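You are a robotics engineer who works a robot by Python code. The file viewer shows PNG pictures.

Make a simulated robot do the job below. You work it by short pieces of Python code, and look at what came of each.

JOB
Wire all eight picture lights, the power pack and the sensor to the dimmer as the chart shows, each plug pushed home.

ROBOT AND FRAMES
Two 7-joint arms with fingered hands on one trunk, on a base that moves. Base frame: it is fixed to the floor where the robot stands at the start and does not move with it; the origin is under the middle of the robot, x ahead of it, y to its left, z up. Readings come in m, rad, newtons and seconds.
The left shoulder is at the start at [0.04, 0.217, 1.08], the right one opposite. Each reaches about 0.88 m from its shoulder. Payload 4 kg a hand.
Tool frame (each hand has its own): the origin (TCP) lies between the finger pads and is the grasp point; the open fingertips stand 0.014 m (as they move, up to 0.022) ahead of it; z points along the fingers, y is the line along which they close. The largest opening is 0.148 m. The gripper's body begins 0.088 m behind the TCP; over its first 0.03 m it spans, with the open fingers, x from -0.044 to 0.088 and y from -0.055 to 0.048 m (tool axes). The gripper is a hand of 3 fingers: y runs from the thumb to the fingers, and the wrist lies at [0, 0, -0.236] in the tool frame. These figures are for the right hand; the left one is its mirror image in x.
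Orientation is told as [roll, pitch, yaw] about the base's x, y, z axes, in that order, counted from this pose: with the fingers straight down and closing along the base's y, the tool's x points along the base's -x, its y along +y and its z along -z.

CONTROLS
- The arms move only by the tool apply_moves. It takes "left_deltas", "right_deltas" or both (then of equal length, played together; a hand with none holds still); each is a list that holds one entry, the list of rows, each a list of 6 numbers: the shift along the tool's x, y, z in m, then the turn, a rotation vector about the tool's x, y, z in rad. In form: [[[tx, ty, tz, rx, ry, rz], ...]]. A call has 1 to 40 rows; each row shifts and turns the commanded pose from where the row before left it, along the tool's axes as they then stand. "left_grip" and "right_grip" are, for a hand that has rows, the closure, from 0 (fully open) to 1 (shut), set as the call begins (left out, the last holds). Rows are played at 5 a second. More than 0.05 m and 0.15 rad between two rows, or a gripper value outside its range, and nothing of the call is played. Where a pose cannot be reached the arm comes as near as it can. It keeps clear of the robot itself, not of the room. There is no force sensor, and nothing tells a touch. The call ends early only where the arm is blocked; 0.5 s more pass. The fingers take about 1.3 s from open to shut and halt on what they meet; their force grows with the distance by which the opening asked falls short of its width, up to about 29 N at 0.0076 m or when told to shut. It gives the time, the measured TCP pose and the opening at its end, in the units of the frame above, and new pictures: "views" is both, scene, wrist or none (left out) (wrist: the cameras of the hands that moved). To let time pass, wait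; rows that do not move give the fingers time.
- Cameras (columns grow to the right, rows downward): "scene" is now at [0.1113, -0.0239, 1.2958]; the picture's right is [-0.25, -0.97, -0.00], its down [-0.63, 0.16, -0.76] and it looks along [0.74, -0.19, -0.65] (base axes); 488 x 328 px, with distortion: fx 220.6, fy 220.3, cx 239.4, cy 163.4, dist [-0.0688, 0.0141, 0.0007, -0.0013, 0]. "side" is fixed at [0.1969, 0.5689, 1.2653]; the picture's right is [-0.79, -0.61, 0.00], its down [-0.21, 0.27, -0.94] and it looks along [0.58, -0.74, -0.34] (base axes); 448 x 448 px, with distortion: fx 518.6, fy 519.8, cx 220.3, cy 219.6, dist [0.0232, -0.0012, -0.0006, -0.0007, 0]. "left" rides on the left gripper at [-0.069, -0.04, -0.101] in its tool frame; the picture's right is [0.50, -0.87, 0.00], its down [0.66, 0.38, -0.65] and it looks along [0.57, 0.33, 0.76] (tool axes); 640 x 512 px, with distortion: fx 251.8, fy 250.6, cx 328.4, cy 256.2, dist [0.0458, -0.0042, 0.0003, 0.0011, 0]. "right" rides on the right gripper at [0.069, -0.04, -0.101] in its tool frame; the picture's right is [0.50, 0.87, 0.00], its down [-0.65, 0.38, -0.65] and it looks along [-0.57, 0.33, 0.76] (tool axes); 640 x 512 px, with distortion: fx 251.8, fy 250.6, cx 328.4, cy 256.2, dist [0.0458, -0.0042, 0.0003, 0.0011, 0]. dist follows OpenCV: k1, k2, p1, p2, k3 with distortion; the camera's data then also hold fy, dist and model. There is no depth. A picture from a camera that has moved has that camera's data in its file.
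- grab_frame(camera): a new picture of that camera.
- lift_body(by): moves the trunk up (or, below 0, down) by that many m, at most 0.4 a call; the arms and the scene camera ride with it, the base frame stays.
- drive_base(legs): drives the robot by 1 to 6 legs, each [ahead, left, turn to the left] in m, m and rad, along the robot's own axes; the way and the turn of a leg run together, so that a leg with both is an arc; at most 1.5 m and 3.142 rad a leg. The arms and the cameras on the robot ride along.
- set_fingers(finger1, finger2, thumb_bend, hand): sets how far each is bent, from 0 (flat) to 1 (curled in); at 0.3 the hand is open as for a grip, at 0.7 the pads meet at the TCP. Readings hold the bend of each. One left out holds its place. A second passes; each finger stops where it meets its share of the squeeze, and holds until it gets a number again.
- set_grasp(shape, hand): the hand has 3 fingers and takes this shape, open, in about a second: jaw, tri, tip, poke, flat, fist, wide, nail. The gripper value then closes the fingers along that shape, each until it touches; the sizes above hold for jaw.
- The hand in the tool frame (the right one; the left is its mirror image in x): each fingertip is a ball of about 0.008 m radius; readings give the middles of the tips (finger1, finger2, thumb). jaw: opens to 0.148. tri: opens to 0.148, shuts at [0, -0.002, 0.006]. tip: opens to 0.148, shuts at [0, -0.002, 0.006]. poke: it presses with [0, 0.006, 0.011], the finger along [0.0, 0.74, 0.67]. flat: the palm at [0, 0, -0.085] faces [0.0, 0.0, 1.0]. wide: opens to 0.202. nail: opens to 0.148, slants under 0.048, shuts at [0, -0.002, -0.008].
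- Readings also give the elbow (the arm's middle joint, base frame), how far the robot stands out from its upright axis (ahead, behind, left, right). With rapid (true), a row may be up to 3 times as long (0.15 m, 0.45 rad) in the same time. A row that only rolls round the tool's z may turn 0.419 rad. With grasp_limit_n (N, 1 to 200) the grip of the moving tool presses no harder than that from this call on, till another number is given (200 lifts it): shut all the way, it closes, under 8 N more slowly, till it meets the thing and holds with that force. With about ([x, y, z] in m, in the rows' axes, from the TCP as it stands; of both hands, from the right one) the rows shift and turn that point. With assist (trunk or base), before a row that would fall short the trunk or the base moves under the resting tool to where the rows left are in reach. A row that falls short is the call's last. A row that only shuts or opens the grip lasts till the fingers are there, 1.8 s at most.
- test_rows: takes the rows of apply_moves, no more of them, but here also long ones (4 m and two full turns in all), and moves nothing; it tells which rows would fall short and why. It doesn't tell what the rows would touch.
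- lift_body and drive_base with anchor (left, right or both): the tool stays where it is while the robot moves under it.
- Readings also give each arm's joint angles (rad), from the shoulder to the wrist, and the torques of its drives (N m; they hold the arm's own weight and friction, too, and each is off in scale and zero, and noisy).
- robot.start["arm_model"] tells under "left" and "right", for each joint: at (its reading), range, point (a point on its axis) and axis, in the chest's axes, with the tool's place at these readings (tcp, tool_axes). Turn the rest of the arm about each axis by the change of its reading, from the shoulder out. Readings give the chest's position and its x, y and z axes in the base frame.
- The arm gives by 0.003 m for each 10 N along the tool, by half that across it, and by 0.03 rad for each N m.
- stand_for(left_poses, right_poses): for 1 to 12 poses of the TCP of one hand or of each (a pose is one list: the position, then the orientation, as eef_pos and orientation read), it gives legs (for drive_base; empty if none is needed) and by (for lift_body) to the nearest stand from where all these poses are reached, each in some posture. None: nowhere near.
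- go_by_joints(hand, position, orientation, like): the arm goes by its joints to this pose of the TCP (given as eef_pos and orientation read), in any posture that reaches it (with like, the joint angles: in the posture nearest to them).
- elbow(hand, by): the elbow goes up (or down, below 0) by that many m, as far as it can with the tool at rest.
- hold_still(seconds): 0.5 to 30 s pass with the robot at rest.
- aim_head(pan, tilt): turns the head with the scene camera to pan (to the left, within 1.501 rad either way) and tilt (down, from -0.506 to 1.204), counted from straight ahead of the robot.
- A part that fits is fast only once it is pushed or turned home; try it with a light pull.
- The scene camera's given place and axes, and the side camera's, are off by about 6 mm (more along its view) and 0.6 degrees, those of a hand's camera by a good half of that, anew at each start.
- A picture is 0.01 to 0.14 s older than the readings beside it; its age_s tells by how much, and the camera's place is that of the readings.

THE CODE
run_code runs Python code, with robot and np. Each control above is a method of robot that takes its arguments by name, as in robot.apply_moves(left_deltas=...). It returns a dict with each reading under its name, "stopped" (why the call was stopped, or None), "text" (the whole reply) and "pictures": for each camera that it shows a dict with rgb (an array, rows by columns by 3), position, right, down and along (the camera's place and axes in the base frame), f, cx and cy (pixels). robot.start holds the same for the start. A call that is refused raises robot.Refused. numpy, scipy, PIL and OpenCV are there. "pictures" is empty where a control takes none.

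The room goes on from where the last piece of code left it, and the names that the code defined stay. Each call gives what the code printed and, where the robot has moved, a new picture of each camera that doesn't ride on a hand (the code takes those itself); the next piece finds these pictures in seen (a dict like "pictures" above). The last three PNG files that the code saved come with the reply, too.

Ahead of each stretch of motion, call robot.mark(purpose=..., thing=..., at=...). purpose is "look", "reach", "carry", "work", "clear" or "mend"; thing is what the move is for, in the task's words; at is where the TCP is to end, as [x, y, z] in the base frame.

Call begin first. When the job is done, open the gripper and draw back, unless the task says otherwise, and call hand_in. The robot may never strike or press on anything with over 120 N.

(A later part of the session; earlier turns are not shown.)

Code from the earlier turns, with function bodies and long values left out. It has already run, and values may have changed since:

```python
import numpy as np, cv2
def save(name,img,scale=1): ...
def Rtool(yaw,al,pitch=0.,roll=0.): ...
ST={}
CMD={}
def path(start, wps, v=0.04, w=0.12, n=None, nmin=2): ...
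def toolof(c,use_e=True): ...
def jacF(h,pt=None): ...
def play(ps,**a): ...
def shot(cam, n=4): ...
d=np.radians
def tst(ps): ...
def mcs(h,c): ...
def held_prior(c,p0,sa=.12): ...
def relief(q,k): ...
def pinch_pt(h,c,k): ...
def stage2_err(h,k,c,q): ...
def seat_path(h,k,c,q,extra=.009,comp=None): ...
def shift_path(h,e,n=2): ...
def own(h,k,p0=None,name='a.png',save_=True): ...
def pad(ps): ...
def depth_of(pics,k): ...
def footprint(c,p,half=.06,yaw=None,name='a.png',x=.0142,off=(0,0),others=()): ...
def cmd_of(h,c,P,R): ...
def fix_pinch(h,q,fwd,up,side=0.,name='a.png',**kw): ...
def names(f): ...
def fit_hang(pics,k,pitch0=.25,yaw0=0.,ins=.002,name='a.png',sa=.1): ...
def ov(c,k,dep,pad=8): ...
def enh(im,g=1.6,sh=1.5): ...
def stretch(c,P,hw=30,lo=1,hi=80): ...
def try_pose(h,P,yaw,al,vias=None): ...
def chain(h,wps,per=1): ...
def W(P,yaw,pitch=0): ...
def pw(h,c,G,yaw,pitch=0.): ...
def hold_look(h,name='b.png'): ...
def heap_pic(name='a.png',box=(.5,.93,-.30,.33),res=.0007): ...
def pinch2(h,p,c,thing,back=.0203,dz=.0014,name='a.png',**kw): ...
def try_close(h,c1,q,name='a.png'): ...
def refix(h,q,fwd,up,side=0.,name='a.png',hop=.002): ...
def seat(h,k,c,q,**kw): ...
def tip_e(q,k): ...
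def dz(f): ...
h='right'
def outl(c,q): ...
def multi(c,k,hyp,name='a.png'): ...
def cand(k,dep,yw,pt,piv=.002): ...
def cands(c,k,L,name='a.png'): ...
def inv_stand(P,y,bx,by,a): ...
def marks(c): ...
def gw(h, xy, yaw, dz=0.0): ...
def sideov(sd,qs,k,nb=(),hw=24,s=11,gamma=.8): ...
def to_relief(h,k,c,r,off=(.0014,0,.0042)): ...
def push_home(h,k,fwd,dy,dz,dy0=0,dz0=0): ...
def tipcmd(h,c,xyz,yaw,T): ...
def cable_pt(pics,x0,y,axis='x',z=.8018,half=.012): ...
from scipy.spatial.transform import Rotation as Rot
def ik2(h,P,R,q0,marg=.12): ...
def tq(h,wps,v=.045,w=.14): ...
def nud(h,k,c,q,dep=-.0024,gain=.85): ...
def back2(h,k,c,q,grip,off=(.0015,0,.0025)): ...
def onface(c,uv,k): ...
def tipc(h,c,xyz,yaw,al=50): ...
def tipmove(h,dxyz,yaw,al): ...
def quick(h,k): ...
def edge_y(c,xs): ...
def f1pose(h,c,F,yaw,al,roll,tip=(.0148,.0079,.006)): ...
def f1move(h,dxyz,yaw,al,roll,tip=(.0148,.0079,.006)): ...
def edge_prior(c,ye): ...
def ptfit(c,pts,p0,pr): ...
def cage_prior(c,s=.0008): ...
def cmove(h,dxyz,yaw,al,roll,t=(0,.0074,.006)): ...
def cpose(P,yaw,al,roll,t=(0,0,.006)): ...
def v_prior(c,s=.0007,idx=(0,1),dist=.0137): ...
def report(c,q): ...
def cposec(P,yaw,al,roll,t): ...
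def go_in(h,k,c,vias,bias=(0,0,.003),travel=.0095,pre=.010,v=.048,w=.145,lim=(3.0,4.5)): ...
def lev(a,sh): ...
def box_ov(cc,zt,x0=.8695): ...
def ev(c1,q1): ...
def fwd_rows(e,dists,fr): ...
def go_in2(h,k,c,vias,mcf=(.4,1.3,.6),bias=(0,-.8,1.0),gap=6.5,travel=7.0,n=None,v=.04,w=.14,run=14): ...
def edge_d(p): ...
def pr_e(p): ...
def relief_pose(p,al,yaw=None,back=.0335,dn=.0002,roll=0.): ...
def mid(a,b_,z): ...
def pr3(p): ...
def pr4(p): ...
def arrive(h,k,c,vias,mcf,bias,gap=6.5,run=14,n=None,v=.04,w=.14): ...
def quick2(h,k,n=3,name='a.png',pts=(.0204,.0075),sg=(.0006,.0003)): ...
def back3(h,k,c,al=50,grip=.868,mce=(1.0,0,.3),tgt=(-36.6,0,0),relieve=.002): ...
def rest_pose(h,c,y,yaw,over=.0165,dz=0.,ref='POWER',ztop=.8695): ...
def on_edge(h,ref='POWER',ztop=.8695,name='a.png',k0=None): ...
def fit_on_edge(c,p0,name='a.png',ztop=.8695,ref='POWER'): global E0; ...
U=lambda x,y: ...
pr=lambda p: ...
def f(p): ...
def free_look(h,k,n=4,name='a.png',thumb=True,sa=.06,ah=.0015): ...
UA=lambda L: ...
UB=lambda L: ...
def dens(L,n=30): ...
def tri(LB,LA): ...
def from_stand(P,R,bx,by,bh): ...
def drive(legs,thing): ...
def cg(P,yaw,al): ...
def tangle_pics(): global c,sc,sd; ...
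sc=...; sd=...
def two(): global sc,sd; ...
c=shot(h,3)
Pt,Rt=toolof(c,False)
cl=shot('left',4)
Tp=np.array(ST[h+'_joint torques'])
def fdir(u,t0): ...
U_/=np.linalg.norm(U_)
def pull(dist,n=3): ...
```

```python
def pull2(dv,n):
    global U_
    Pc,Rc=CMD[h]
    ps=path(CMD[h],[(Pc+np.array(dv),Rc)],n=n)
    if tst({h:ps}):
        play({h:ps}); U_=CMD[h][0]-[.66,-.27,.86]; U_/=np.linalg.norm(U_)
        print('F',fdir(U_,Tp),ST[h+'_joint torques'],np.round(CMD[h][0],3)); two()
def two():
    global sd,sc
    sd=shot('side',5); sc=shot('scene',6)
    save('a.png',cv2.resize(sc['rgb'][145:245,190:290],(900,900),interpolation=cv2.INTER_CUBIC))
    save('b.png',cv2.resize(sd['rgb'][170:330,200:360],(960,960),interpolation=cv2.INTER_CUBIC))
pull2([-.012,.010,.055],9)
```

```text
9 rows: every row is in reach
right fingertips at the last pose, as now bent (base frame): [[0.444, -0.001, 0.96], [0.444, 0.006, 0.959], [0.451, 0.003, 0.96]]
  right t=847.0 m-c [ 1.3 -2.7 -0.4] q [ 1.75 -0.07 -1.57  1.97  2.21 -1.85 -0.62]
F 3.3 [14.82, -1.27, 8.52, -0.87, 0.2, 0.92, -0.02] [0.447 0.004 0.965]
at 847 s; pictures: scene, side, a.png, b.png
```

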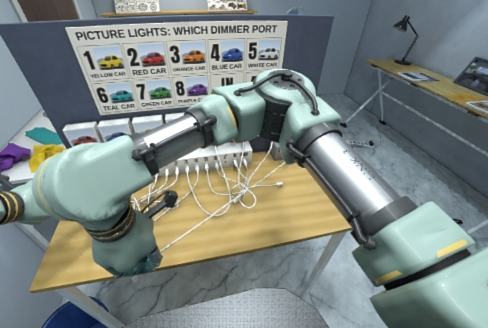

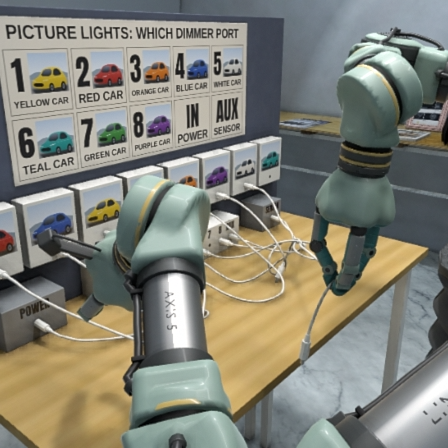

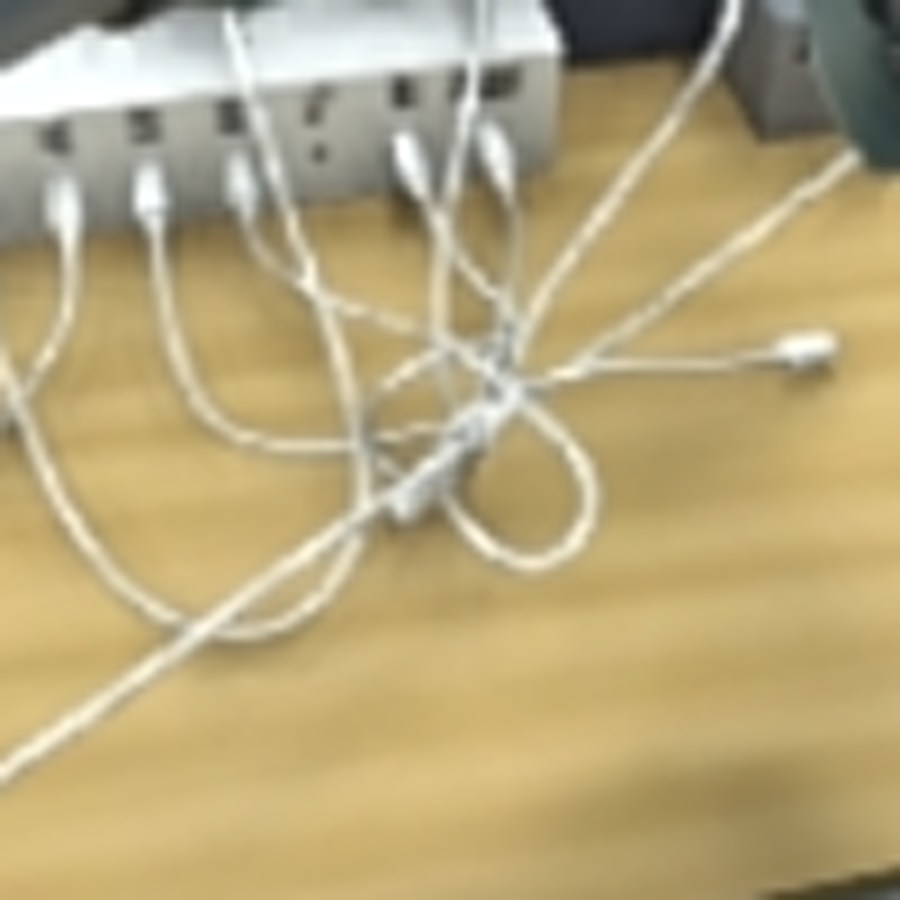

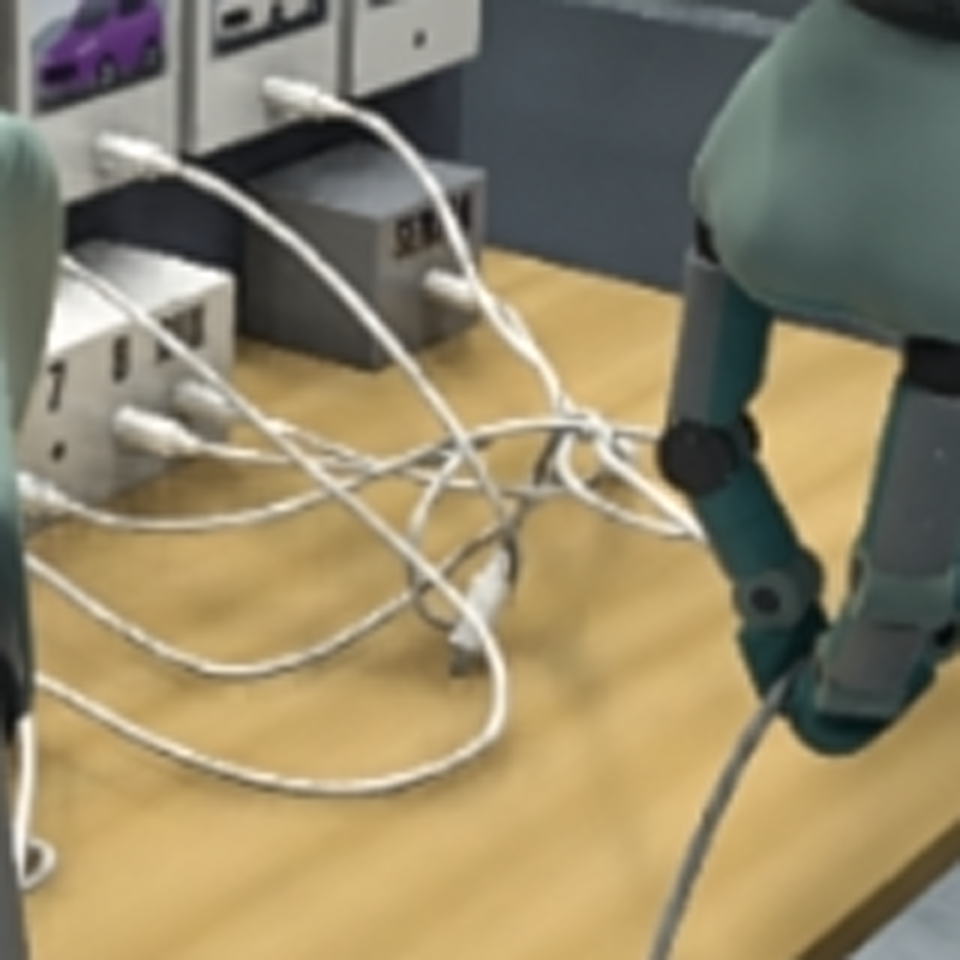

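```python
pull2([-.006,.004,.055],10)
```

```text
10 rows: every row is in reach
right fingertips at the last pose, as now bent (base frame): [[0.437, 0.003, 1.015], [0.438, 0.01, 1.014], [0.445, 0.007, 1.015]]
  right t=849.8 m-c [ 1.4 -2.2 -0.4] q [ 1.87 -0.07 -1.5   1.94  2.36 -1.87 -0.64]
F 3.6 [14.73, -0.32, 8.67, -1.66, 0.25, 0.93, 0.04] [0.441 0.008 1.02 ]
at 850 s; pictures: scene, side, a.png, b.png
```

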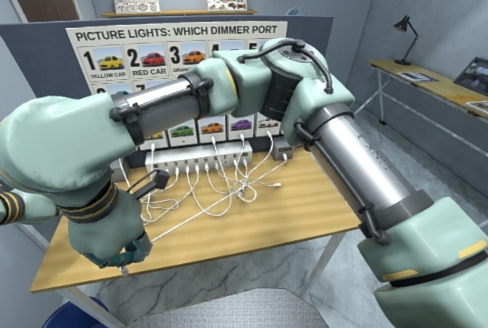

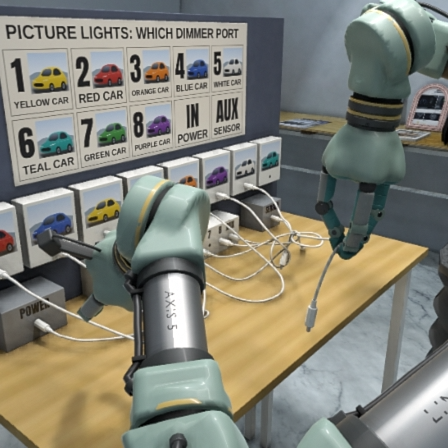

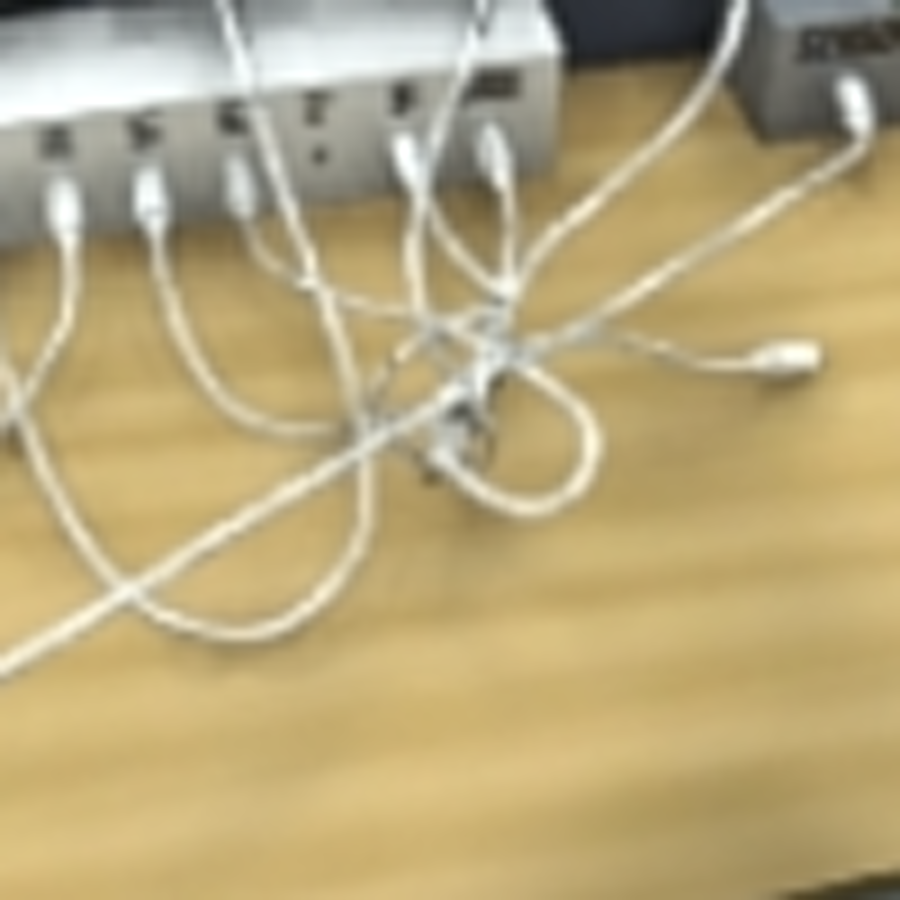

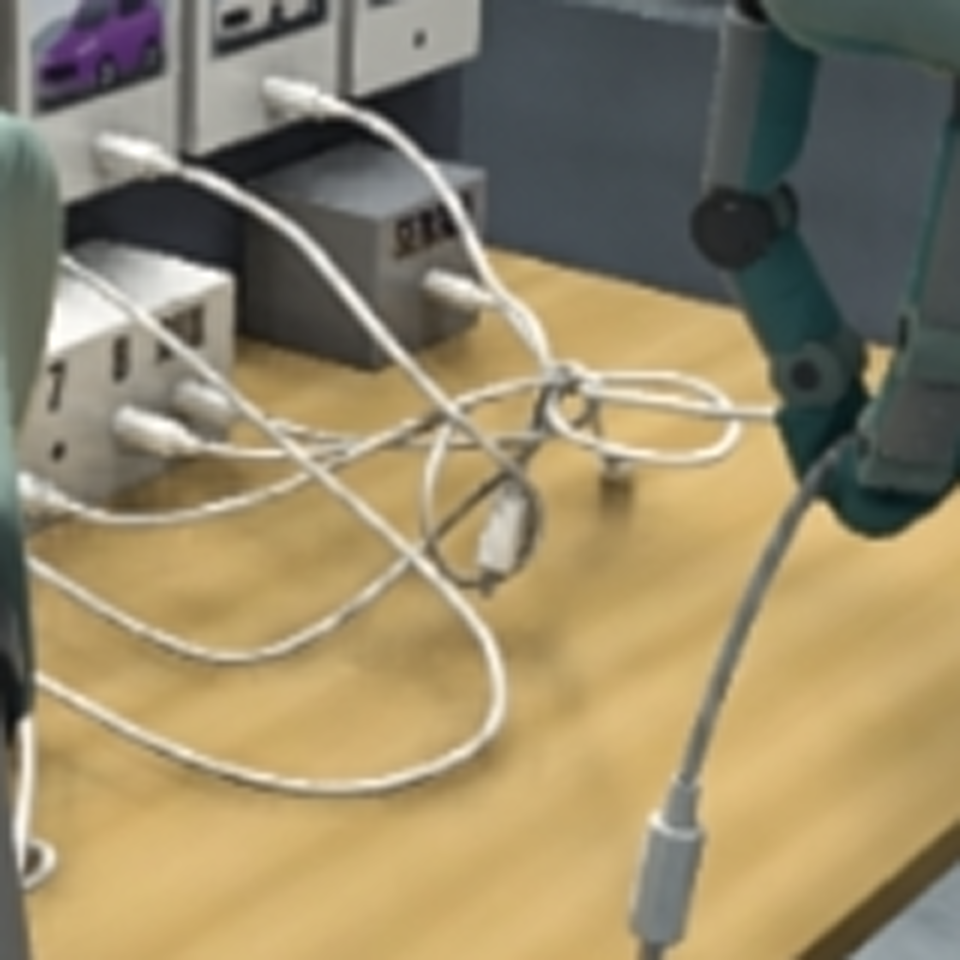

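```python
pull2([-.014,.013,.010],9)
```

```text
9 rows: every row is in reach
right fingertips at the last pose, as now bent (base frame): [[0.423, 0.016, 1.025], [0.424, 0.023, 1.024], [0.431, 0.02, 1.025]]
  right t=852.3 m-c [ 0.6 -2.9  0.2] q [ 1.91 -0.11 -1.48  1.92  2.39 -1.86 -0.62]
F 5.3 [14.35, -0.12, 8.81, -1.7, 0.24, 1.23, 0.04] [0.427 0.021 1.03 ]
at 854 s; pictures: scene, side, a.png, b.png
```

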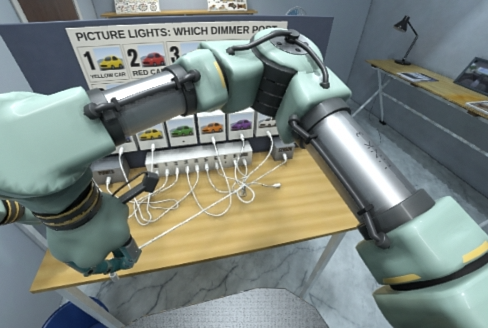

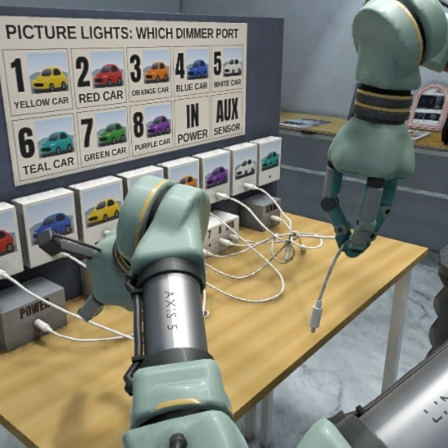

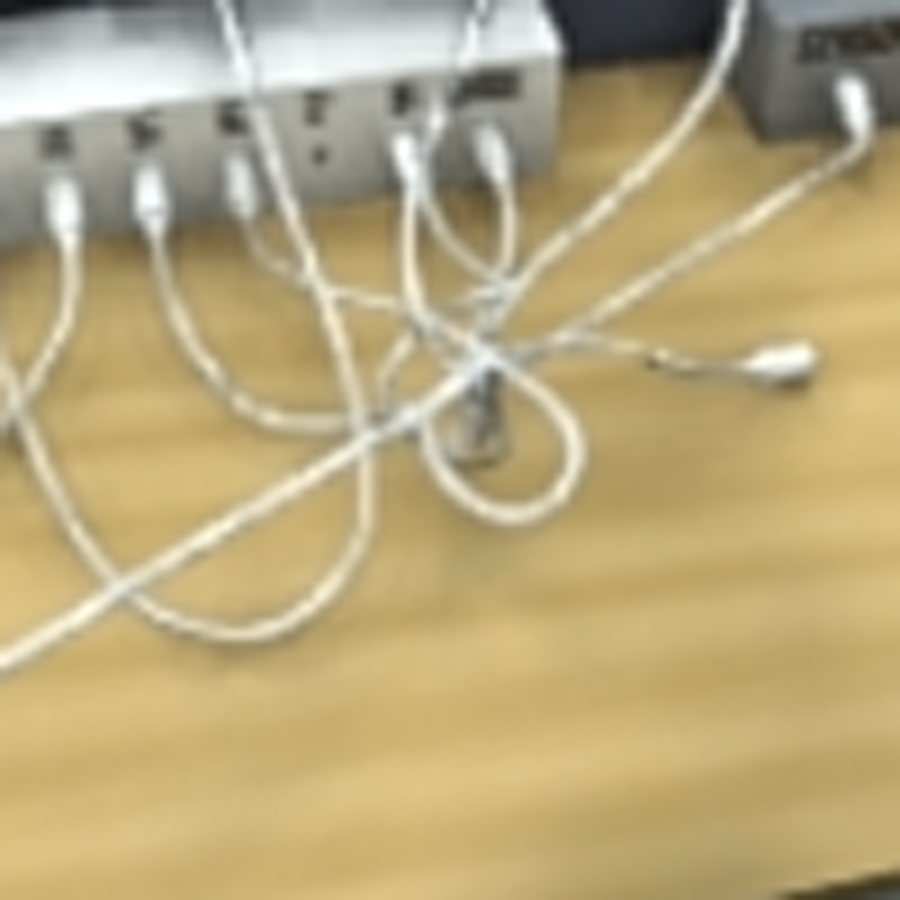

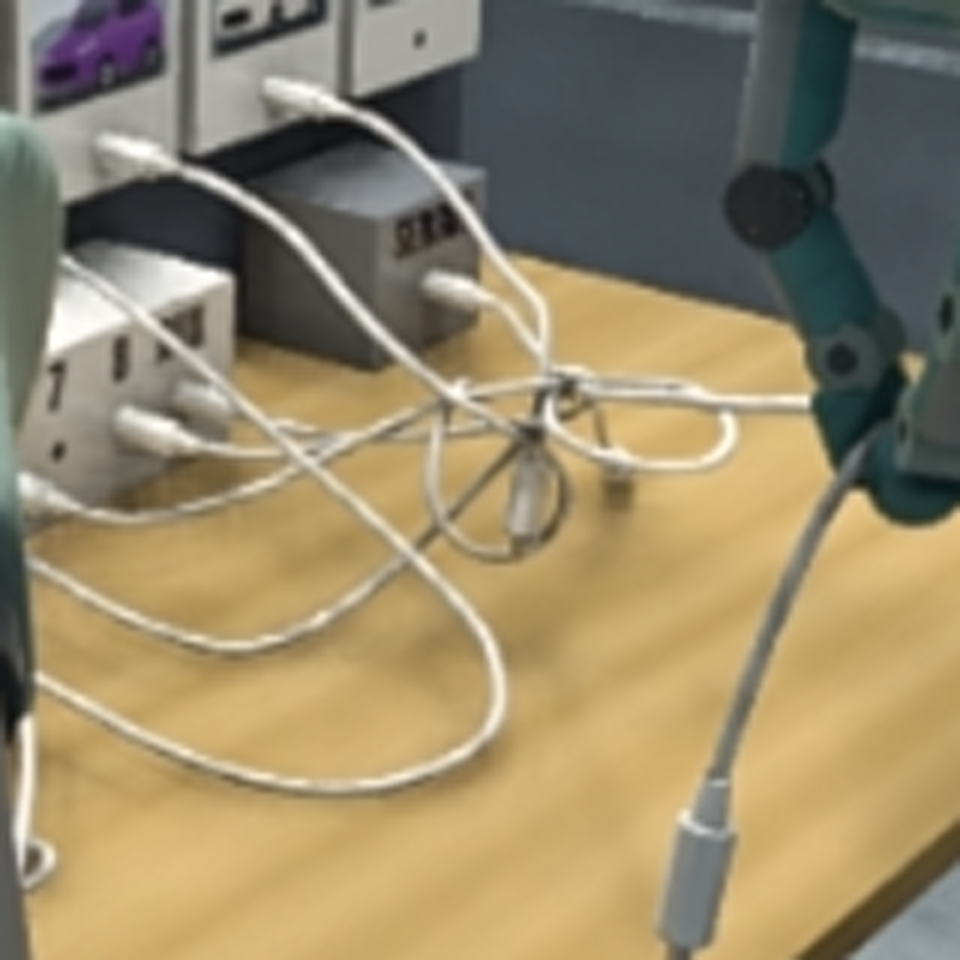

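```python
pull2([-.010,.010,.008],9)
```

```text
9 rows: every row is in reach
right fingertips at the last pose, as now bent (base frame): [[0.413, 0.027, 1.033], [0.414, 0.033, 1.032], [0.421, 0.03, 1.033]]
  right t=856.1 m-c [ 0.7 -3.5  0.4] q [ 1.94 -0.15 -1.47  1.9   2.41 -1.85 -0.61]
F 1.9 [13.92, 1.45, 7.8, -1.73, 0.15, 0.66, 0.02] [0.417 0.031 1.038]
at 858 s; pictures: scene, side, a.png, b.png
```

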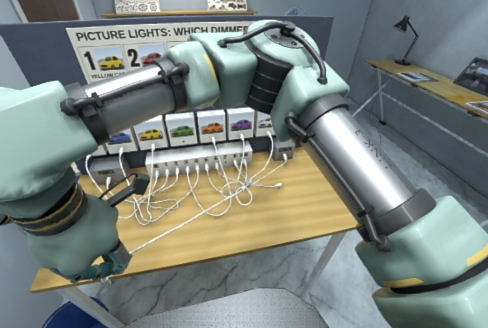

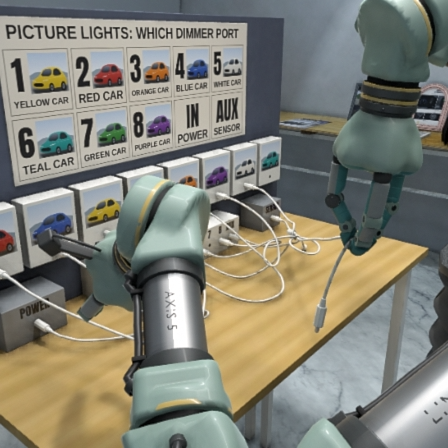

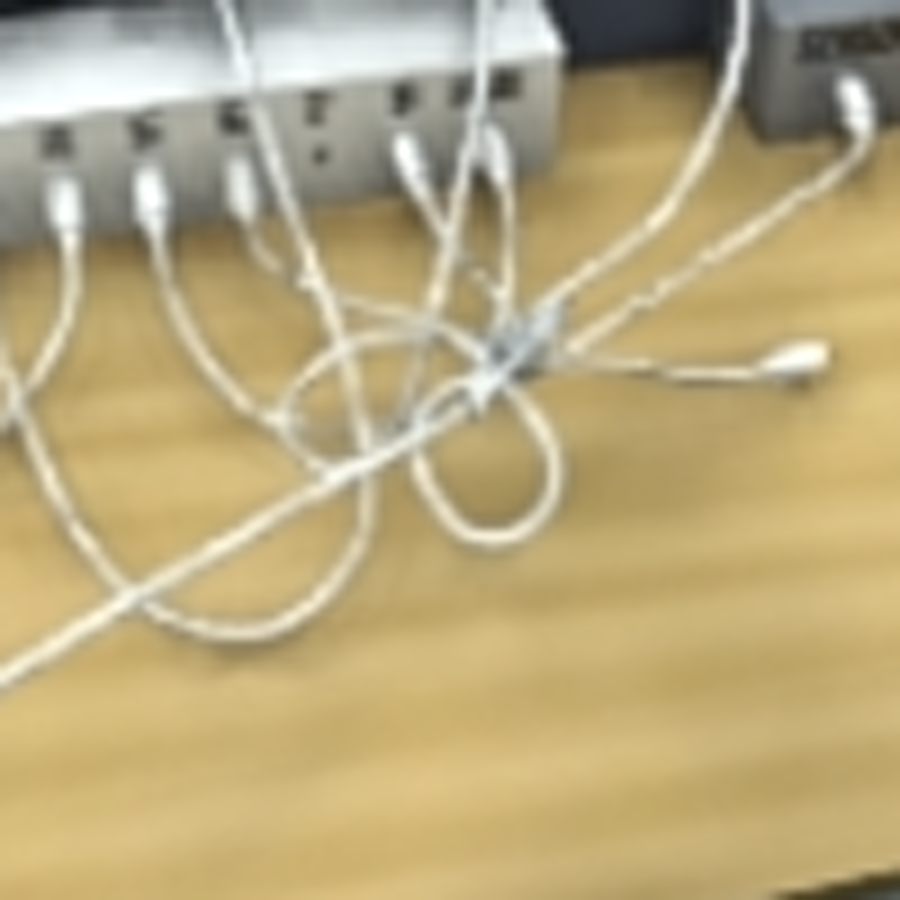

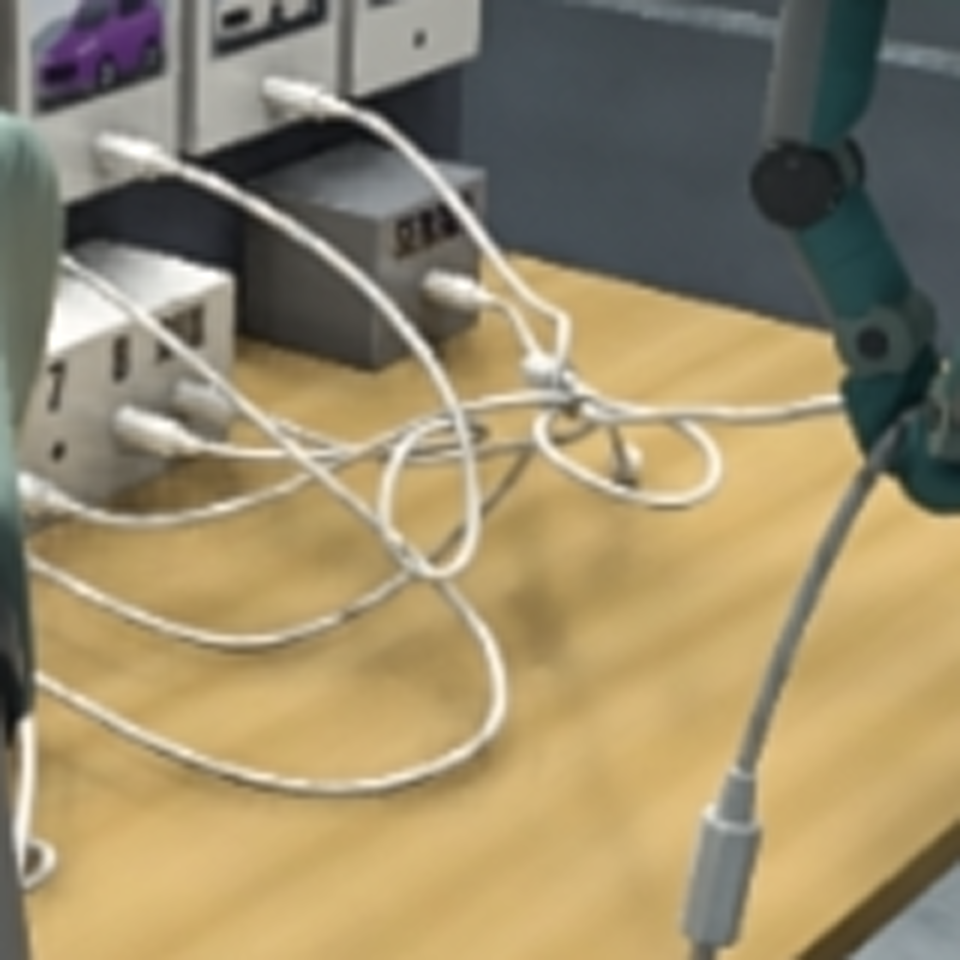

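```python
pull2([-.020,.016,.018],8)
```

```text
8 rows: every row is in reach
right fingertips at the last pose, as now bent (base frame): [[0.393, 0.043, 1.051], [0.394, 0.049, 1.05], [0.401, 0.045, 1.051]]
  right t=860.3 m-c [ 1.9 -4.   0.3] q [ 2.   -0.2  -1.44  1.87  2.46 -1.84 -0.59]
F 1.8 [13.33, 1.98, 8.03, -2.55, 0.18, 0.64, -0.07] [0.397 0.047 1.056]
at 861 s; pictures: scene, side, a.png, b.png
```

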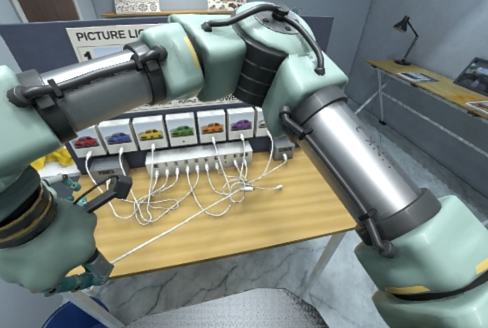

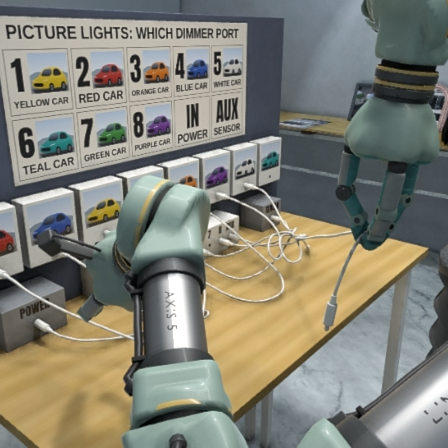

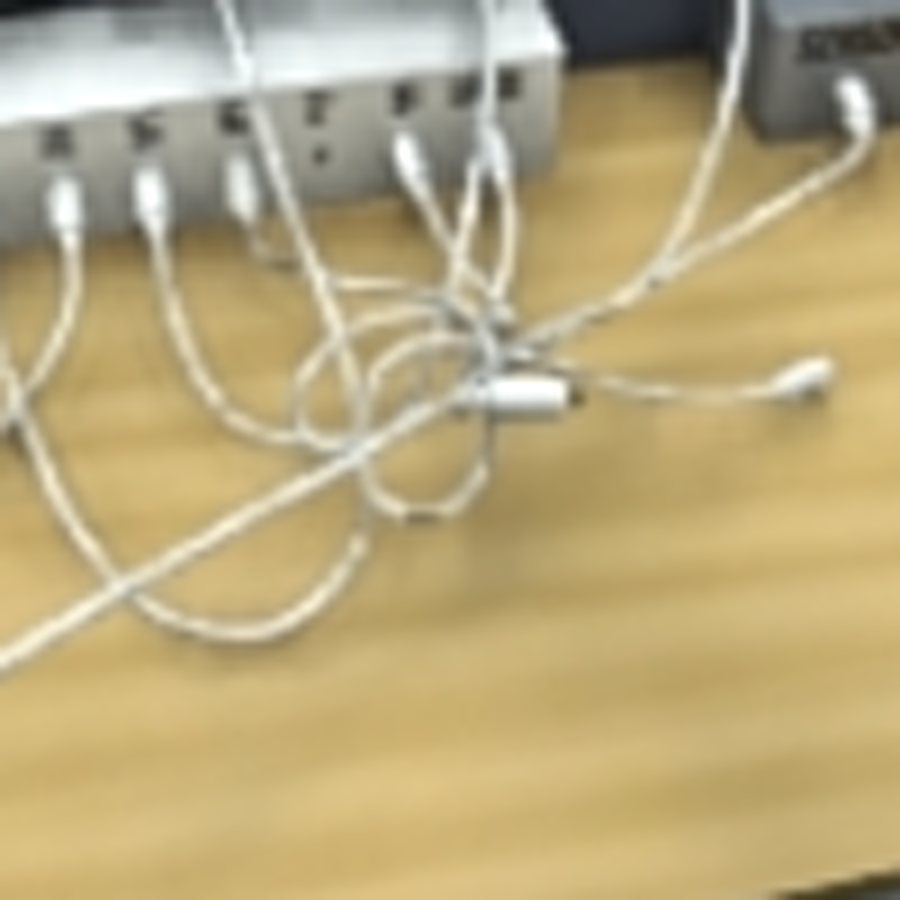

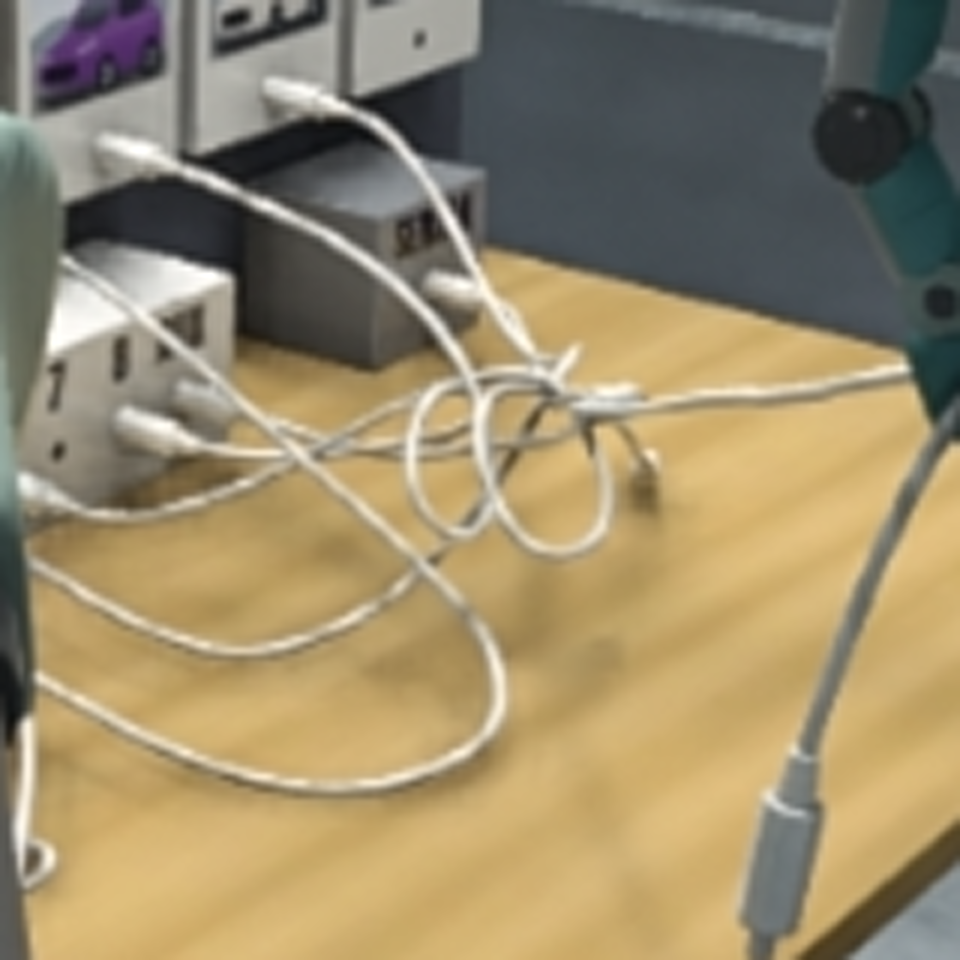

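```python
def cg(P,yaw,al,roll=0):
    R=Rtool(d(yaw),d(al),0.,d(roll)); return np.array(P,float)-R@[0,0,.006],R
wps=[cg((.403,.075,1.0),10,6,12),cg((.403,.102,.958),14,6,22)]
ps=path(CMD[h],wps,v=.022,w=.1)
ps+=path(ps[-1],[cg((.388,.128,.955),14,6,26)],n=6)
if tst({h:ps}):
    play({h:ps}); print(ST[h+'_joint torques']); two()
```

```text
13 rows: every row is in reach
right fingertips at the last pose, as now bent (base frame): [[0.384, 0.123, 0.955], [0.384, 0.129, 0.957], [0.392, 0.127, 0.956]]
  right t=864.4 m-c [ 4.9 -6.  -1.3] q [ 1.44 -0.17 -1.41  2.    1.78 -1.68 -0.7 ]
[13.39, -8.54, 9.33, 2.35, -0.03, 2.83, -0.02]
at 865 s; pictures: scene, side, a.png, b.png
```

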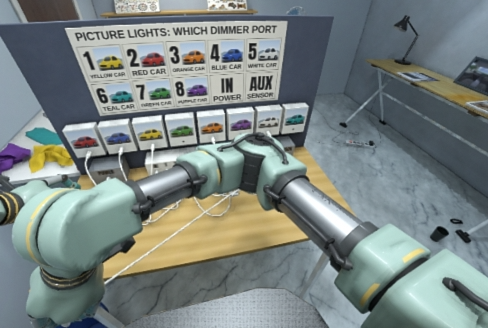

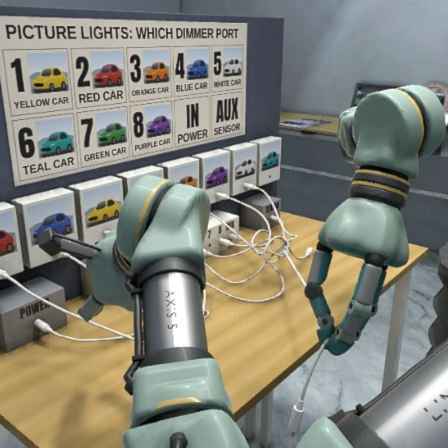

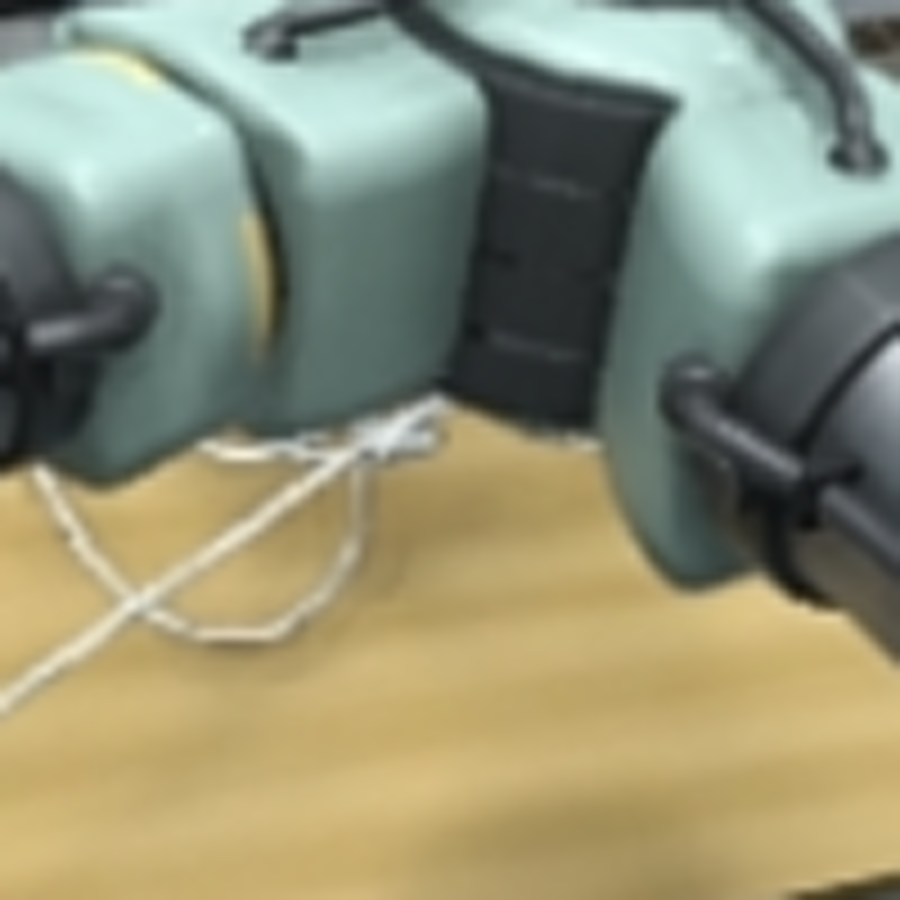

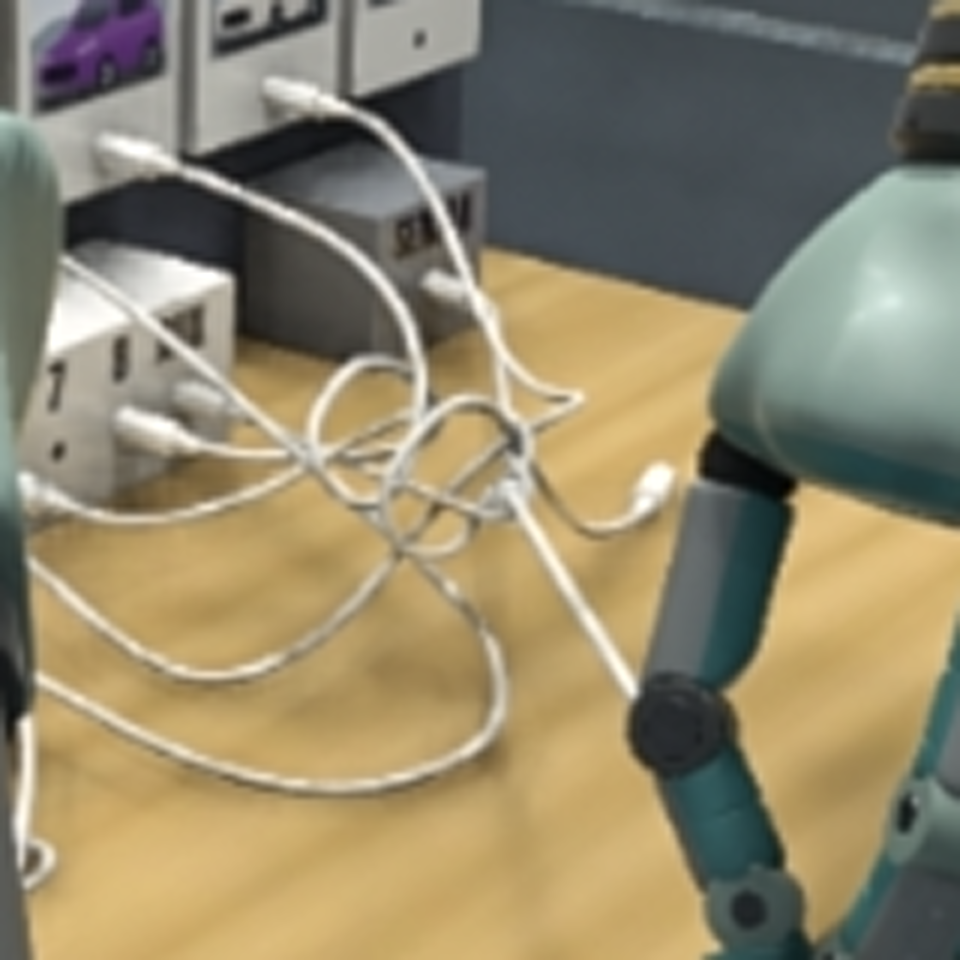

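```python
print(CMD['right'])
two()
```

```text
(array([0.388 , 0.1253, 0.9604]), array([[ 0.2174, -0.9761, -0.004 ],
       [-0.8721, -0.1961,  0.4483],
       [-0.4384, -0.0939, -0.8939]]))
at 865 s; pictures: a.png, b.png
```

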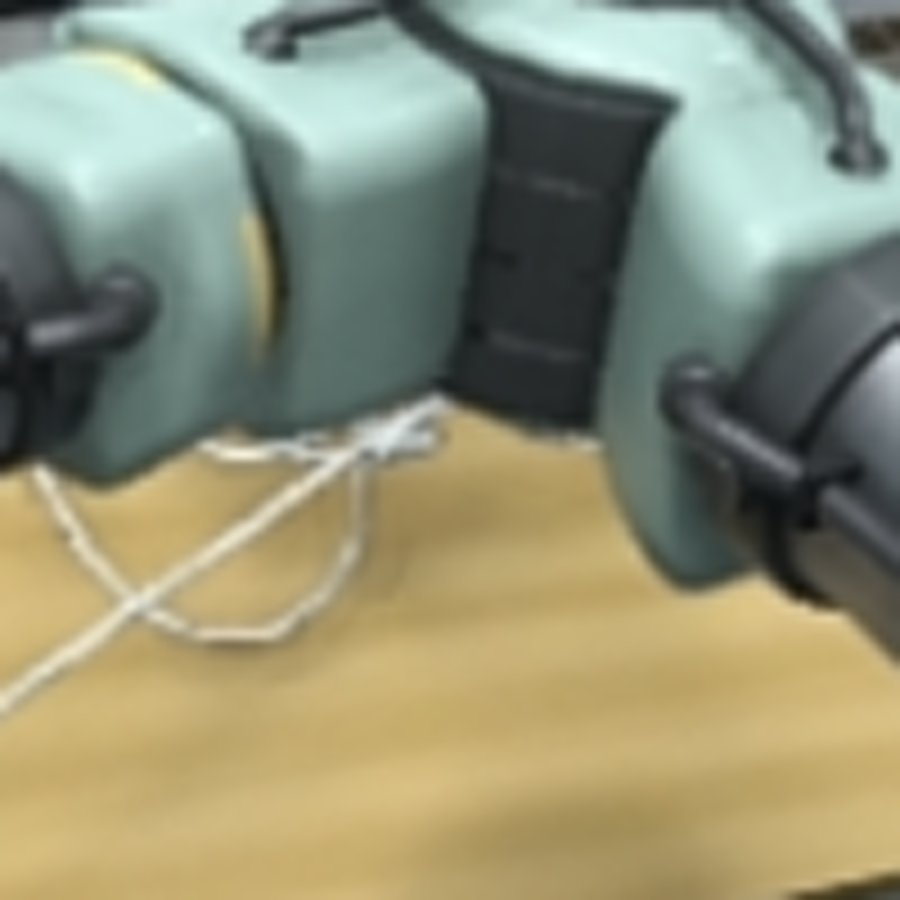

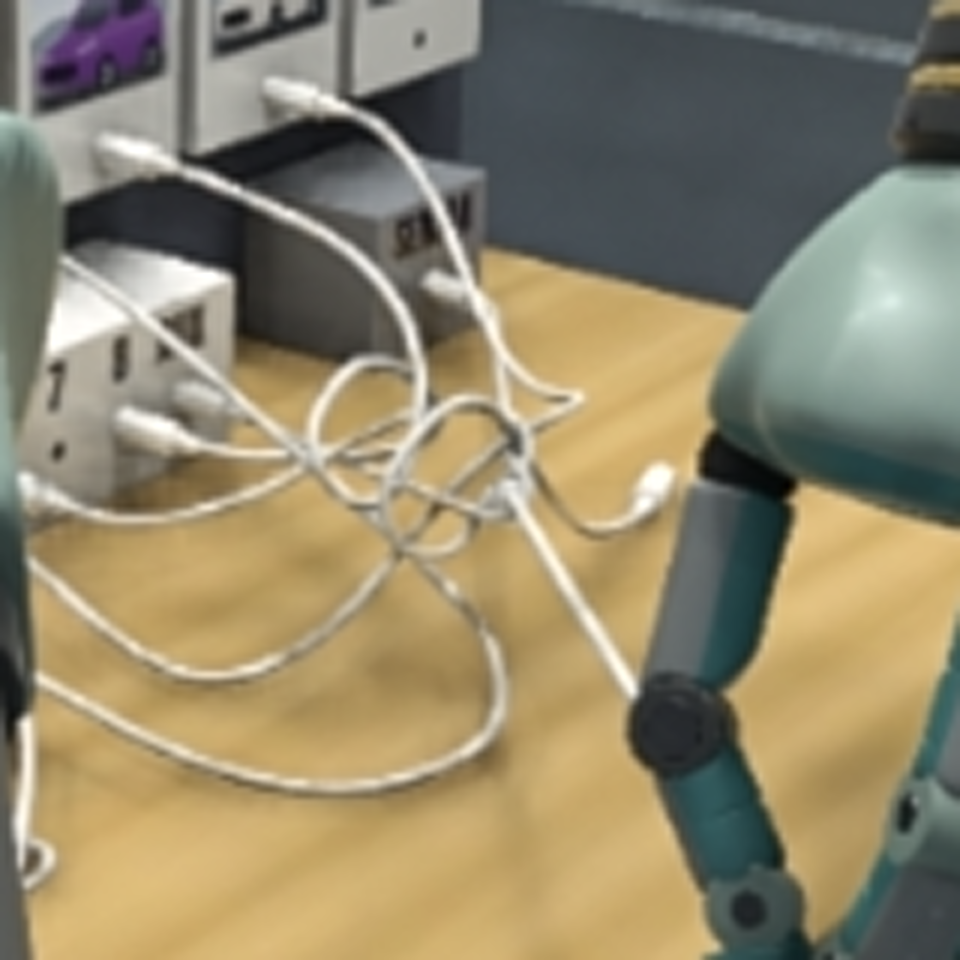

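```python
for n in ['two','pull2','cg','tangle_pics','play','force','fdir','path']:
    print('==',n); dz(n)
cr=shot('right'); cl=shot('left'); cs=shot('scene'); cd=shot('side')
save('a.png',cr['rgb'],1.5); save('b.png',cl['rgb'],1.5); save('c.png',cd['rgb'],2)
```

```text
== two
two () shot 'side' 5 CALL =>sd; shot 'scene' 6 CALL =>sc; save 'a.png' cv2 resize|self sc 'rgb' BINARY_SUBSCR 145 245 BUILD_SLICE 190 290 BUILD_SLICE BUILD_TUPLE BINARY_SUBSCR (900, 900) cv2 INTER_CUBIC ('interpolation',) CALL_KW CALL POP_TOP save 'b.png' cv2 resize|self sd 'rgb' BINARY_SUBSCR 170 330 BUILD_SLICE 200 360 BUILD_SLICE BUILD_TUPLE BINARY_SUBSCR (960, 960) cv2 INTER_CUBIC ('interpolation',) CALL_KW CALL POP_TOP None
== pull2
pull2 (dv, n) CMD h BINARY_SUBSCR UNPACK_SEQUENCE =>Pc, Rc; path CMD h BINARY_SUBSCR Pc np array|self dv CALL + Rc BUILD_TUPLE BUILD_LIST n ('n',) CALL_KW =>ps; tst h ps BUILD_MAP CALL TO_BOOL to L1 play h ps BUILD_MAP CALL POP_TOP CMD h BINARY_SUBSCR 0 BINARY_SUBSCR BUILD_LIST (0.66, -0.27, 0.86) LIST_EXTEND - =>U_; U_ np linalg norm|self U_ CALL /= =>U_; print 'F' fdir U_ Tp CALL ST h '_joint torques' + BINARY_SUBSCR np round|self CMD h BINARY_SUBSCR 0 BINARY_SUBSCR 3 CALL CALL POP_TOP two CALL POP_TOP None None
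== cg
cg (P, yaw, al, roll=0) Rtool d yaw CALL d al CALL 0.0 d roll CALL CALL =>R; np array|self P float CALL R BUILD_LIST (0, 0, 0.006) LIST_EXTEND @ - R BUILD_TUPLE RETURN_VALUE
== tangle_pics
tangle_pics () shot h 4 CALL =>c; shot 'side' 5 CALL =>sd; shot 'scene' 5 CALL =>sc; save 'a.png' np hstack|self cv2 resize|self c 'rgb' BINARY_SUBSCR (800, 640) cv2 INTER_CUBIC ('interpolation',) CALL_KW cv2 resize|self sc 'rgb' BINARY_SUBSCR 130 250 BUILD_SLICE 190 310 BUILD_SLICE BUILD_TUPLE BINARY_SUBSCR (640, 640) cv2 INTER_CUBIC ('interpolation',) CALL_KW BUILD_LIST CALL CALL POP_TOP save 'b.png' cv2 resize|self sd 'rgb' BINARY_SUBSCR 160 340 BUILD_SLICE 200 420 BUILD_SLICE BUILD_TUPLE BINARY_SUBSCR (1100, 900) cv2 INTER_CUBIC ('interpolation',) CALL_KW CALL POP_TOP None
== play
play (ps, **a) ps GET_ITER h SWAP BUILD_MAP SWAP GET_ITER to L2 =>h, h; rows_of CMD h BINARY_SUBSCR ps, h BINARY_SUBSCR CALL MAP_ADD to L1 END_FOR POP_TOP =>rows; =>h; len list rows values|self CALL CALL 0 BINARY_SUBSCR CALL =>N; range 0 N 40 CALL GET_ITER to L9 =>i; upd robot apply_moves () BUILD_MAP ps GET_ITER h SWAP BUILD_MAP SWAP GET_ITER to L5 =>h, h; '_deltas' + rows, h BINARY_SUBSCR i, i 40 + BINARY_SLICE BUILD_LIST MAP_ADD to L4 END_FOR POP_TOP SWAP =>h; DICT_MERGE i 0 bool(==) to L6 a to L7 BUILD_MAP DICT_MERGE CALL_FUNCTION_EX CALL =>r; r get|self 'stopped' CALL TO_BOOL to L8 to L3 print r 'text' BINARY_SUBSCR CALL POP_TOP POP_TOP to L10 END_FOR POP_TOP ps GET_ITER to L14 =>h; r get|self 'stopped' CALL TO_BOOL to L12 ps, h BINARY_SUBSCR -1 BINARY_SUBSCR to L13 meas h CALL CMD h =>; info h CALL POP_TOP to L11 END_FOR POP_TOP r RETURN_VALUE SWAP POP_TOP SWAP =>h; RERAISE SWAP POP_TOP SWAP =>h; RERAISE
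== force
force (h, t0) jacF h CALL nrm CALL @ =>J; np array|self ST h '_joint torques' + BINARY_SUBSCR CALL t0 - =>d; 1 np array|self BUILD_LIST (0.5, 0.4, 0.25, 0.3, 0.07, 0.07, 0.06) LIST_EXTEND CALL 2 ** / =>w; round float J, d * w * sum|self CALL J, J * w * sum|self CALL / CALL 1 CALL RETURN_VALUE
== fdir
fdir (u, t0) jacF h CALL u @ =>J; np array|self ST h '_joint torques' + BINARY_SUBSCR CALL t0 - =>dd; 1 np array|self BUILD_LIST (3, 3, 2, 1, 0.07, 0.07, 0.06) LIST_EXTEND CALL 2 ** / =>w; round float J, dd * w * sum|self CALL J, J * w * sum|self CALL / CALL 1 CALL RETURN_VALUE
== path
path (start, wps, v=0.04, w=0.12, n=None, nmin=2) start 0 BINARY_SUBSCR BUILD_LIST wps GET_ITER p _ SWAP BUILD_LIST SWAP GET_ITER to L2 UNPACK_SEQUENCE =>p, _; np array|self p float CALL LIST_APPEND to L1 END_FOR POP_TOP SWAP =>_; =>p; + =>Ps, start; 1 BINARY_SUBSCR BUILD_LIST wps GET_ITER _ r SWAP BUILD_LIST SWAP GET_ITER to L4 UNPACK_SEQUENCE =>_, r; r LIST_APPEND to L3 END_FOR POP_TOP SWAP =>r; =>_; + =>Rs; range len wps CALL CALL GET_ITER i SWAP BUILD_LIST SWAP GET_ITER to L6 =>i; Rot from_matrix|self Rs, i BINARY_SUBSCR T Rs, i 1 + BINARY_SUBSCR @ CALL as_rotvec|self CALL LIST_APPEND to L5 END_FOR POP_TOP =>rv; =>i; np array|self range len wps CALL CALL GET_ITER i SWAP BUILD_LIST SWAP GET_ITER to L8 =>i; max np linalg norm|self Ps, i 1 + BINARY_SUBSCR Ps, i BINARY_SUBSCR - CALL v / np linalg norm|self rv, i BINARY_SUBSCR CALL w / 0.001 CALL LIST_APPEND to L7 END_FOR POP_TOP SWAP =>i; CALL =>d; np r_ 0 np cumsum|self d CALL BUILD_TUPLE BINARY_SUBSCR =>s; PchipInterpolator s np array|self Ps CALL CALL =>f; n COPY TO_BOOL to L9 POP_TOP max nmin int np ceil|self s -1 BINARY_SUBSCR 1.0 * 1.5 + CALL CALL CALL =>N; np minimum|self 1 np minimum|self np arange|self N CALL 1 + N np arange|self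 N CALL - CALL 2.2 / CALL =>sp; np cumsum|self sp CALL sp sum|self CALL / s -1 BINARY_SUBSCR * =>u; BUILD_LIST =>out; u GET_ITER to L11 =>x; min np searchsorted|self s x 'right' ('side',) CALL_KW 1 - len wps CALL 1 - CALL =>i; x s, i BINARY_SUBSCR - d, i BINARY_SUBSCR / =>a; out append|self f min x s -1 BINARY_SUBSCR CALL CALL Rs, i BINARY_SUBSCR Rot from_rotvec|self rv, i BINARY_SUBSCR min a 1 CALL * CALL as_matrix|self CALL @ BUILD_TUPLE CALL POP_TOP to L10 END_FOR POP_TOP out RETURN_VALUE SWAP POP_TOP SWAP =>_; =>p; RERAISE SWAP POP_TOP SWAP =>r; =>_; RERAISE SWAP POP_TOP SWAP =>i; RERAISE SWAP POP_TOP SWAP =>i; RERAISE
at 865 s; pictures: a.png, b.png, c.png
```

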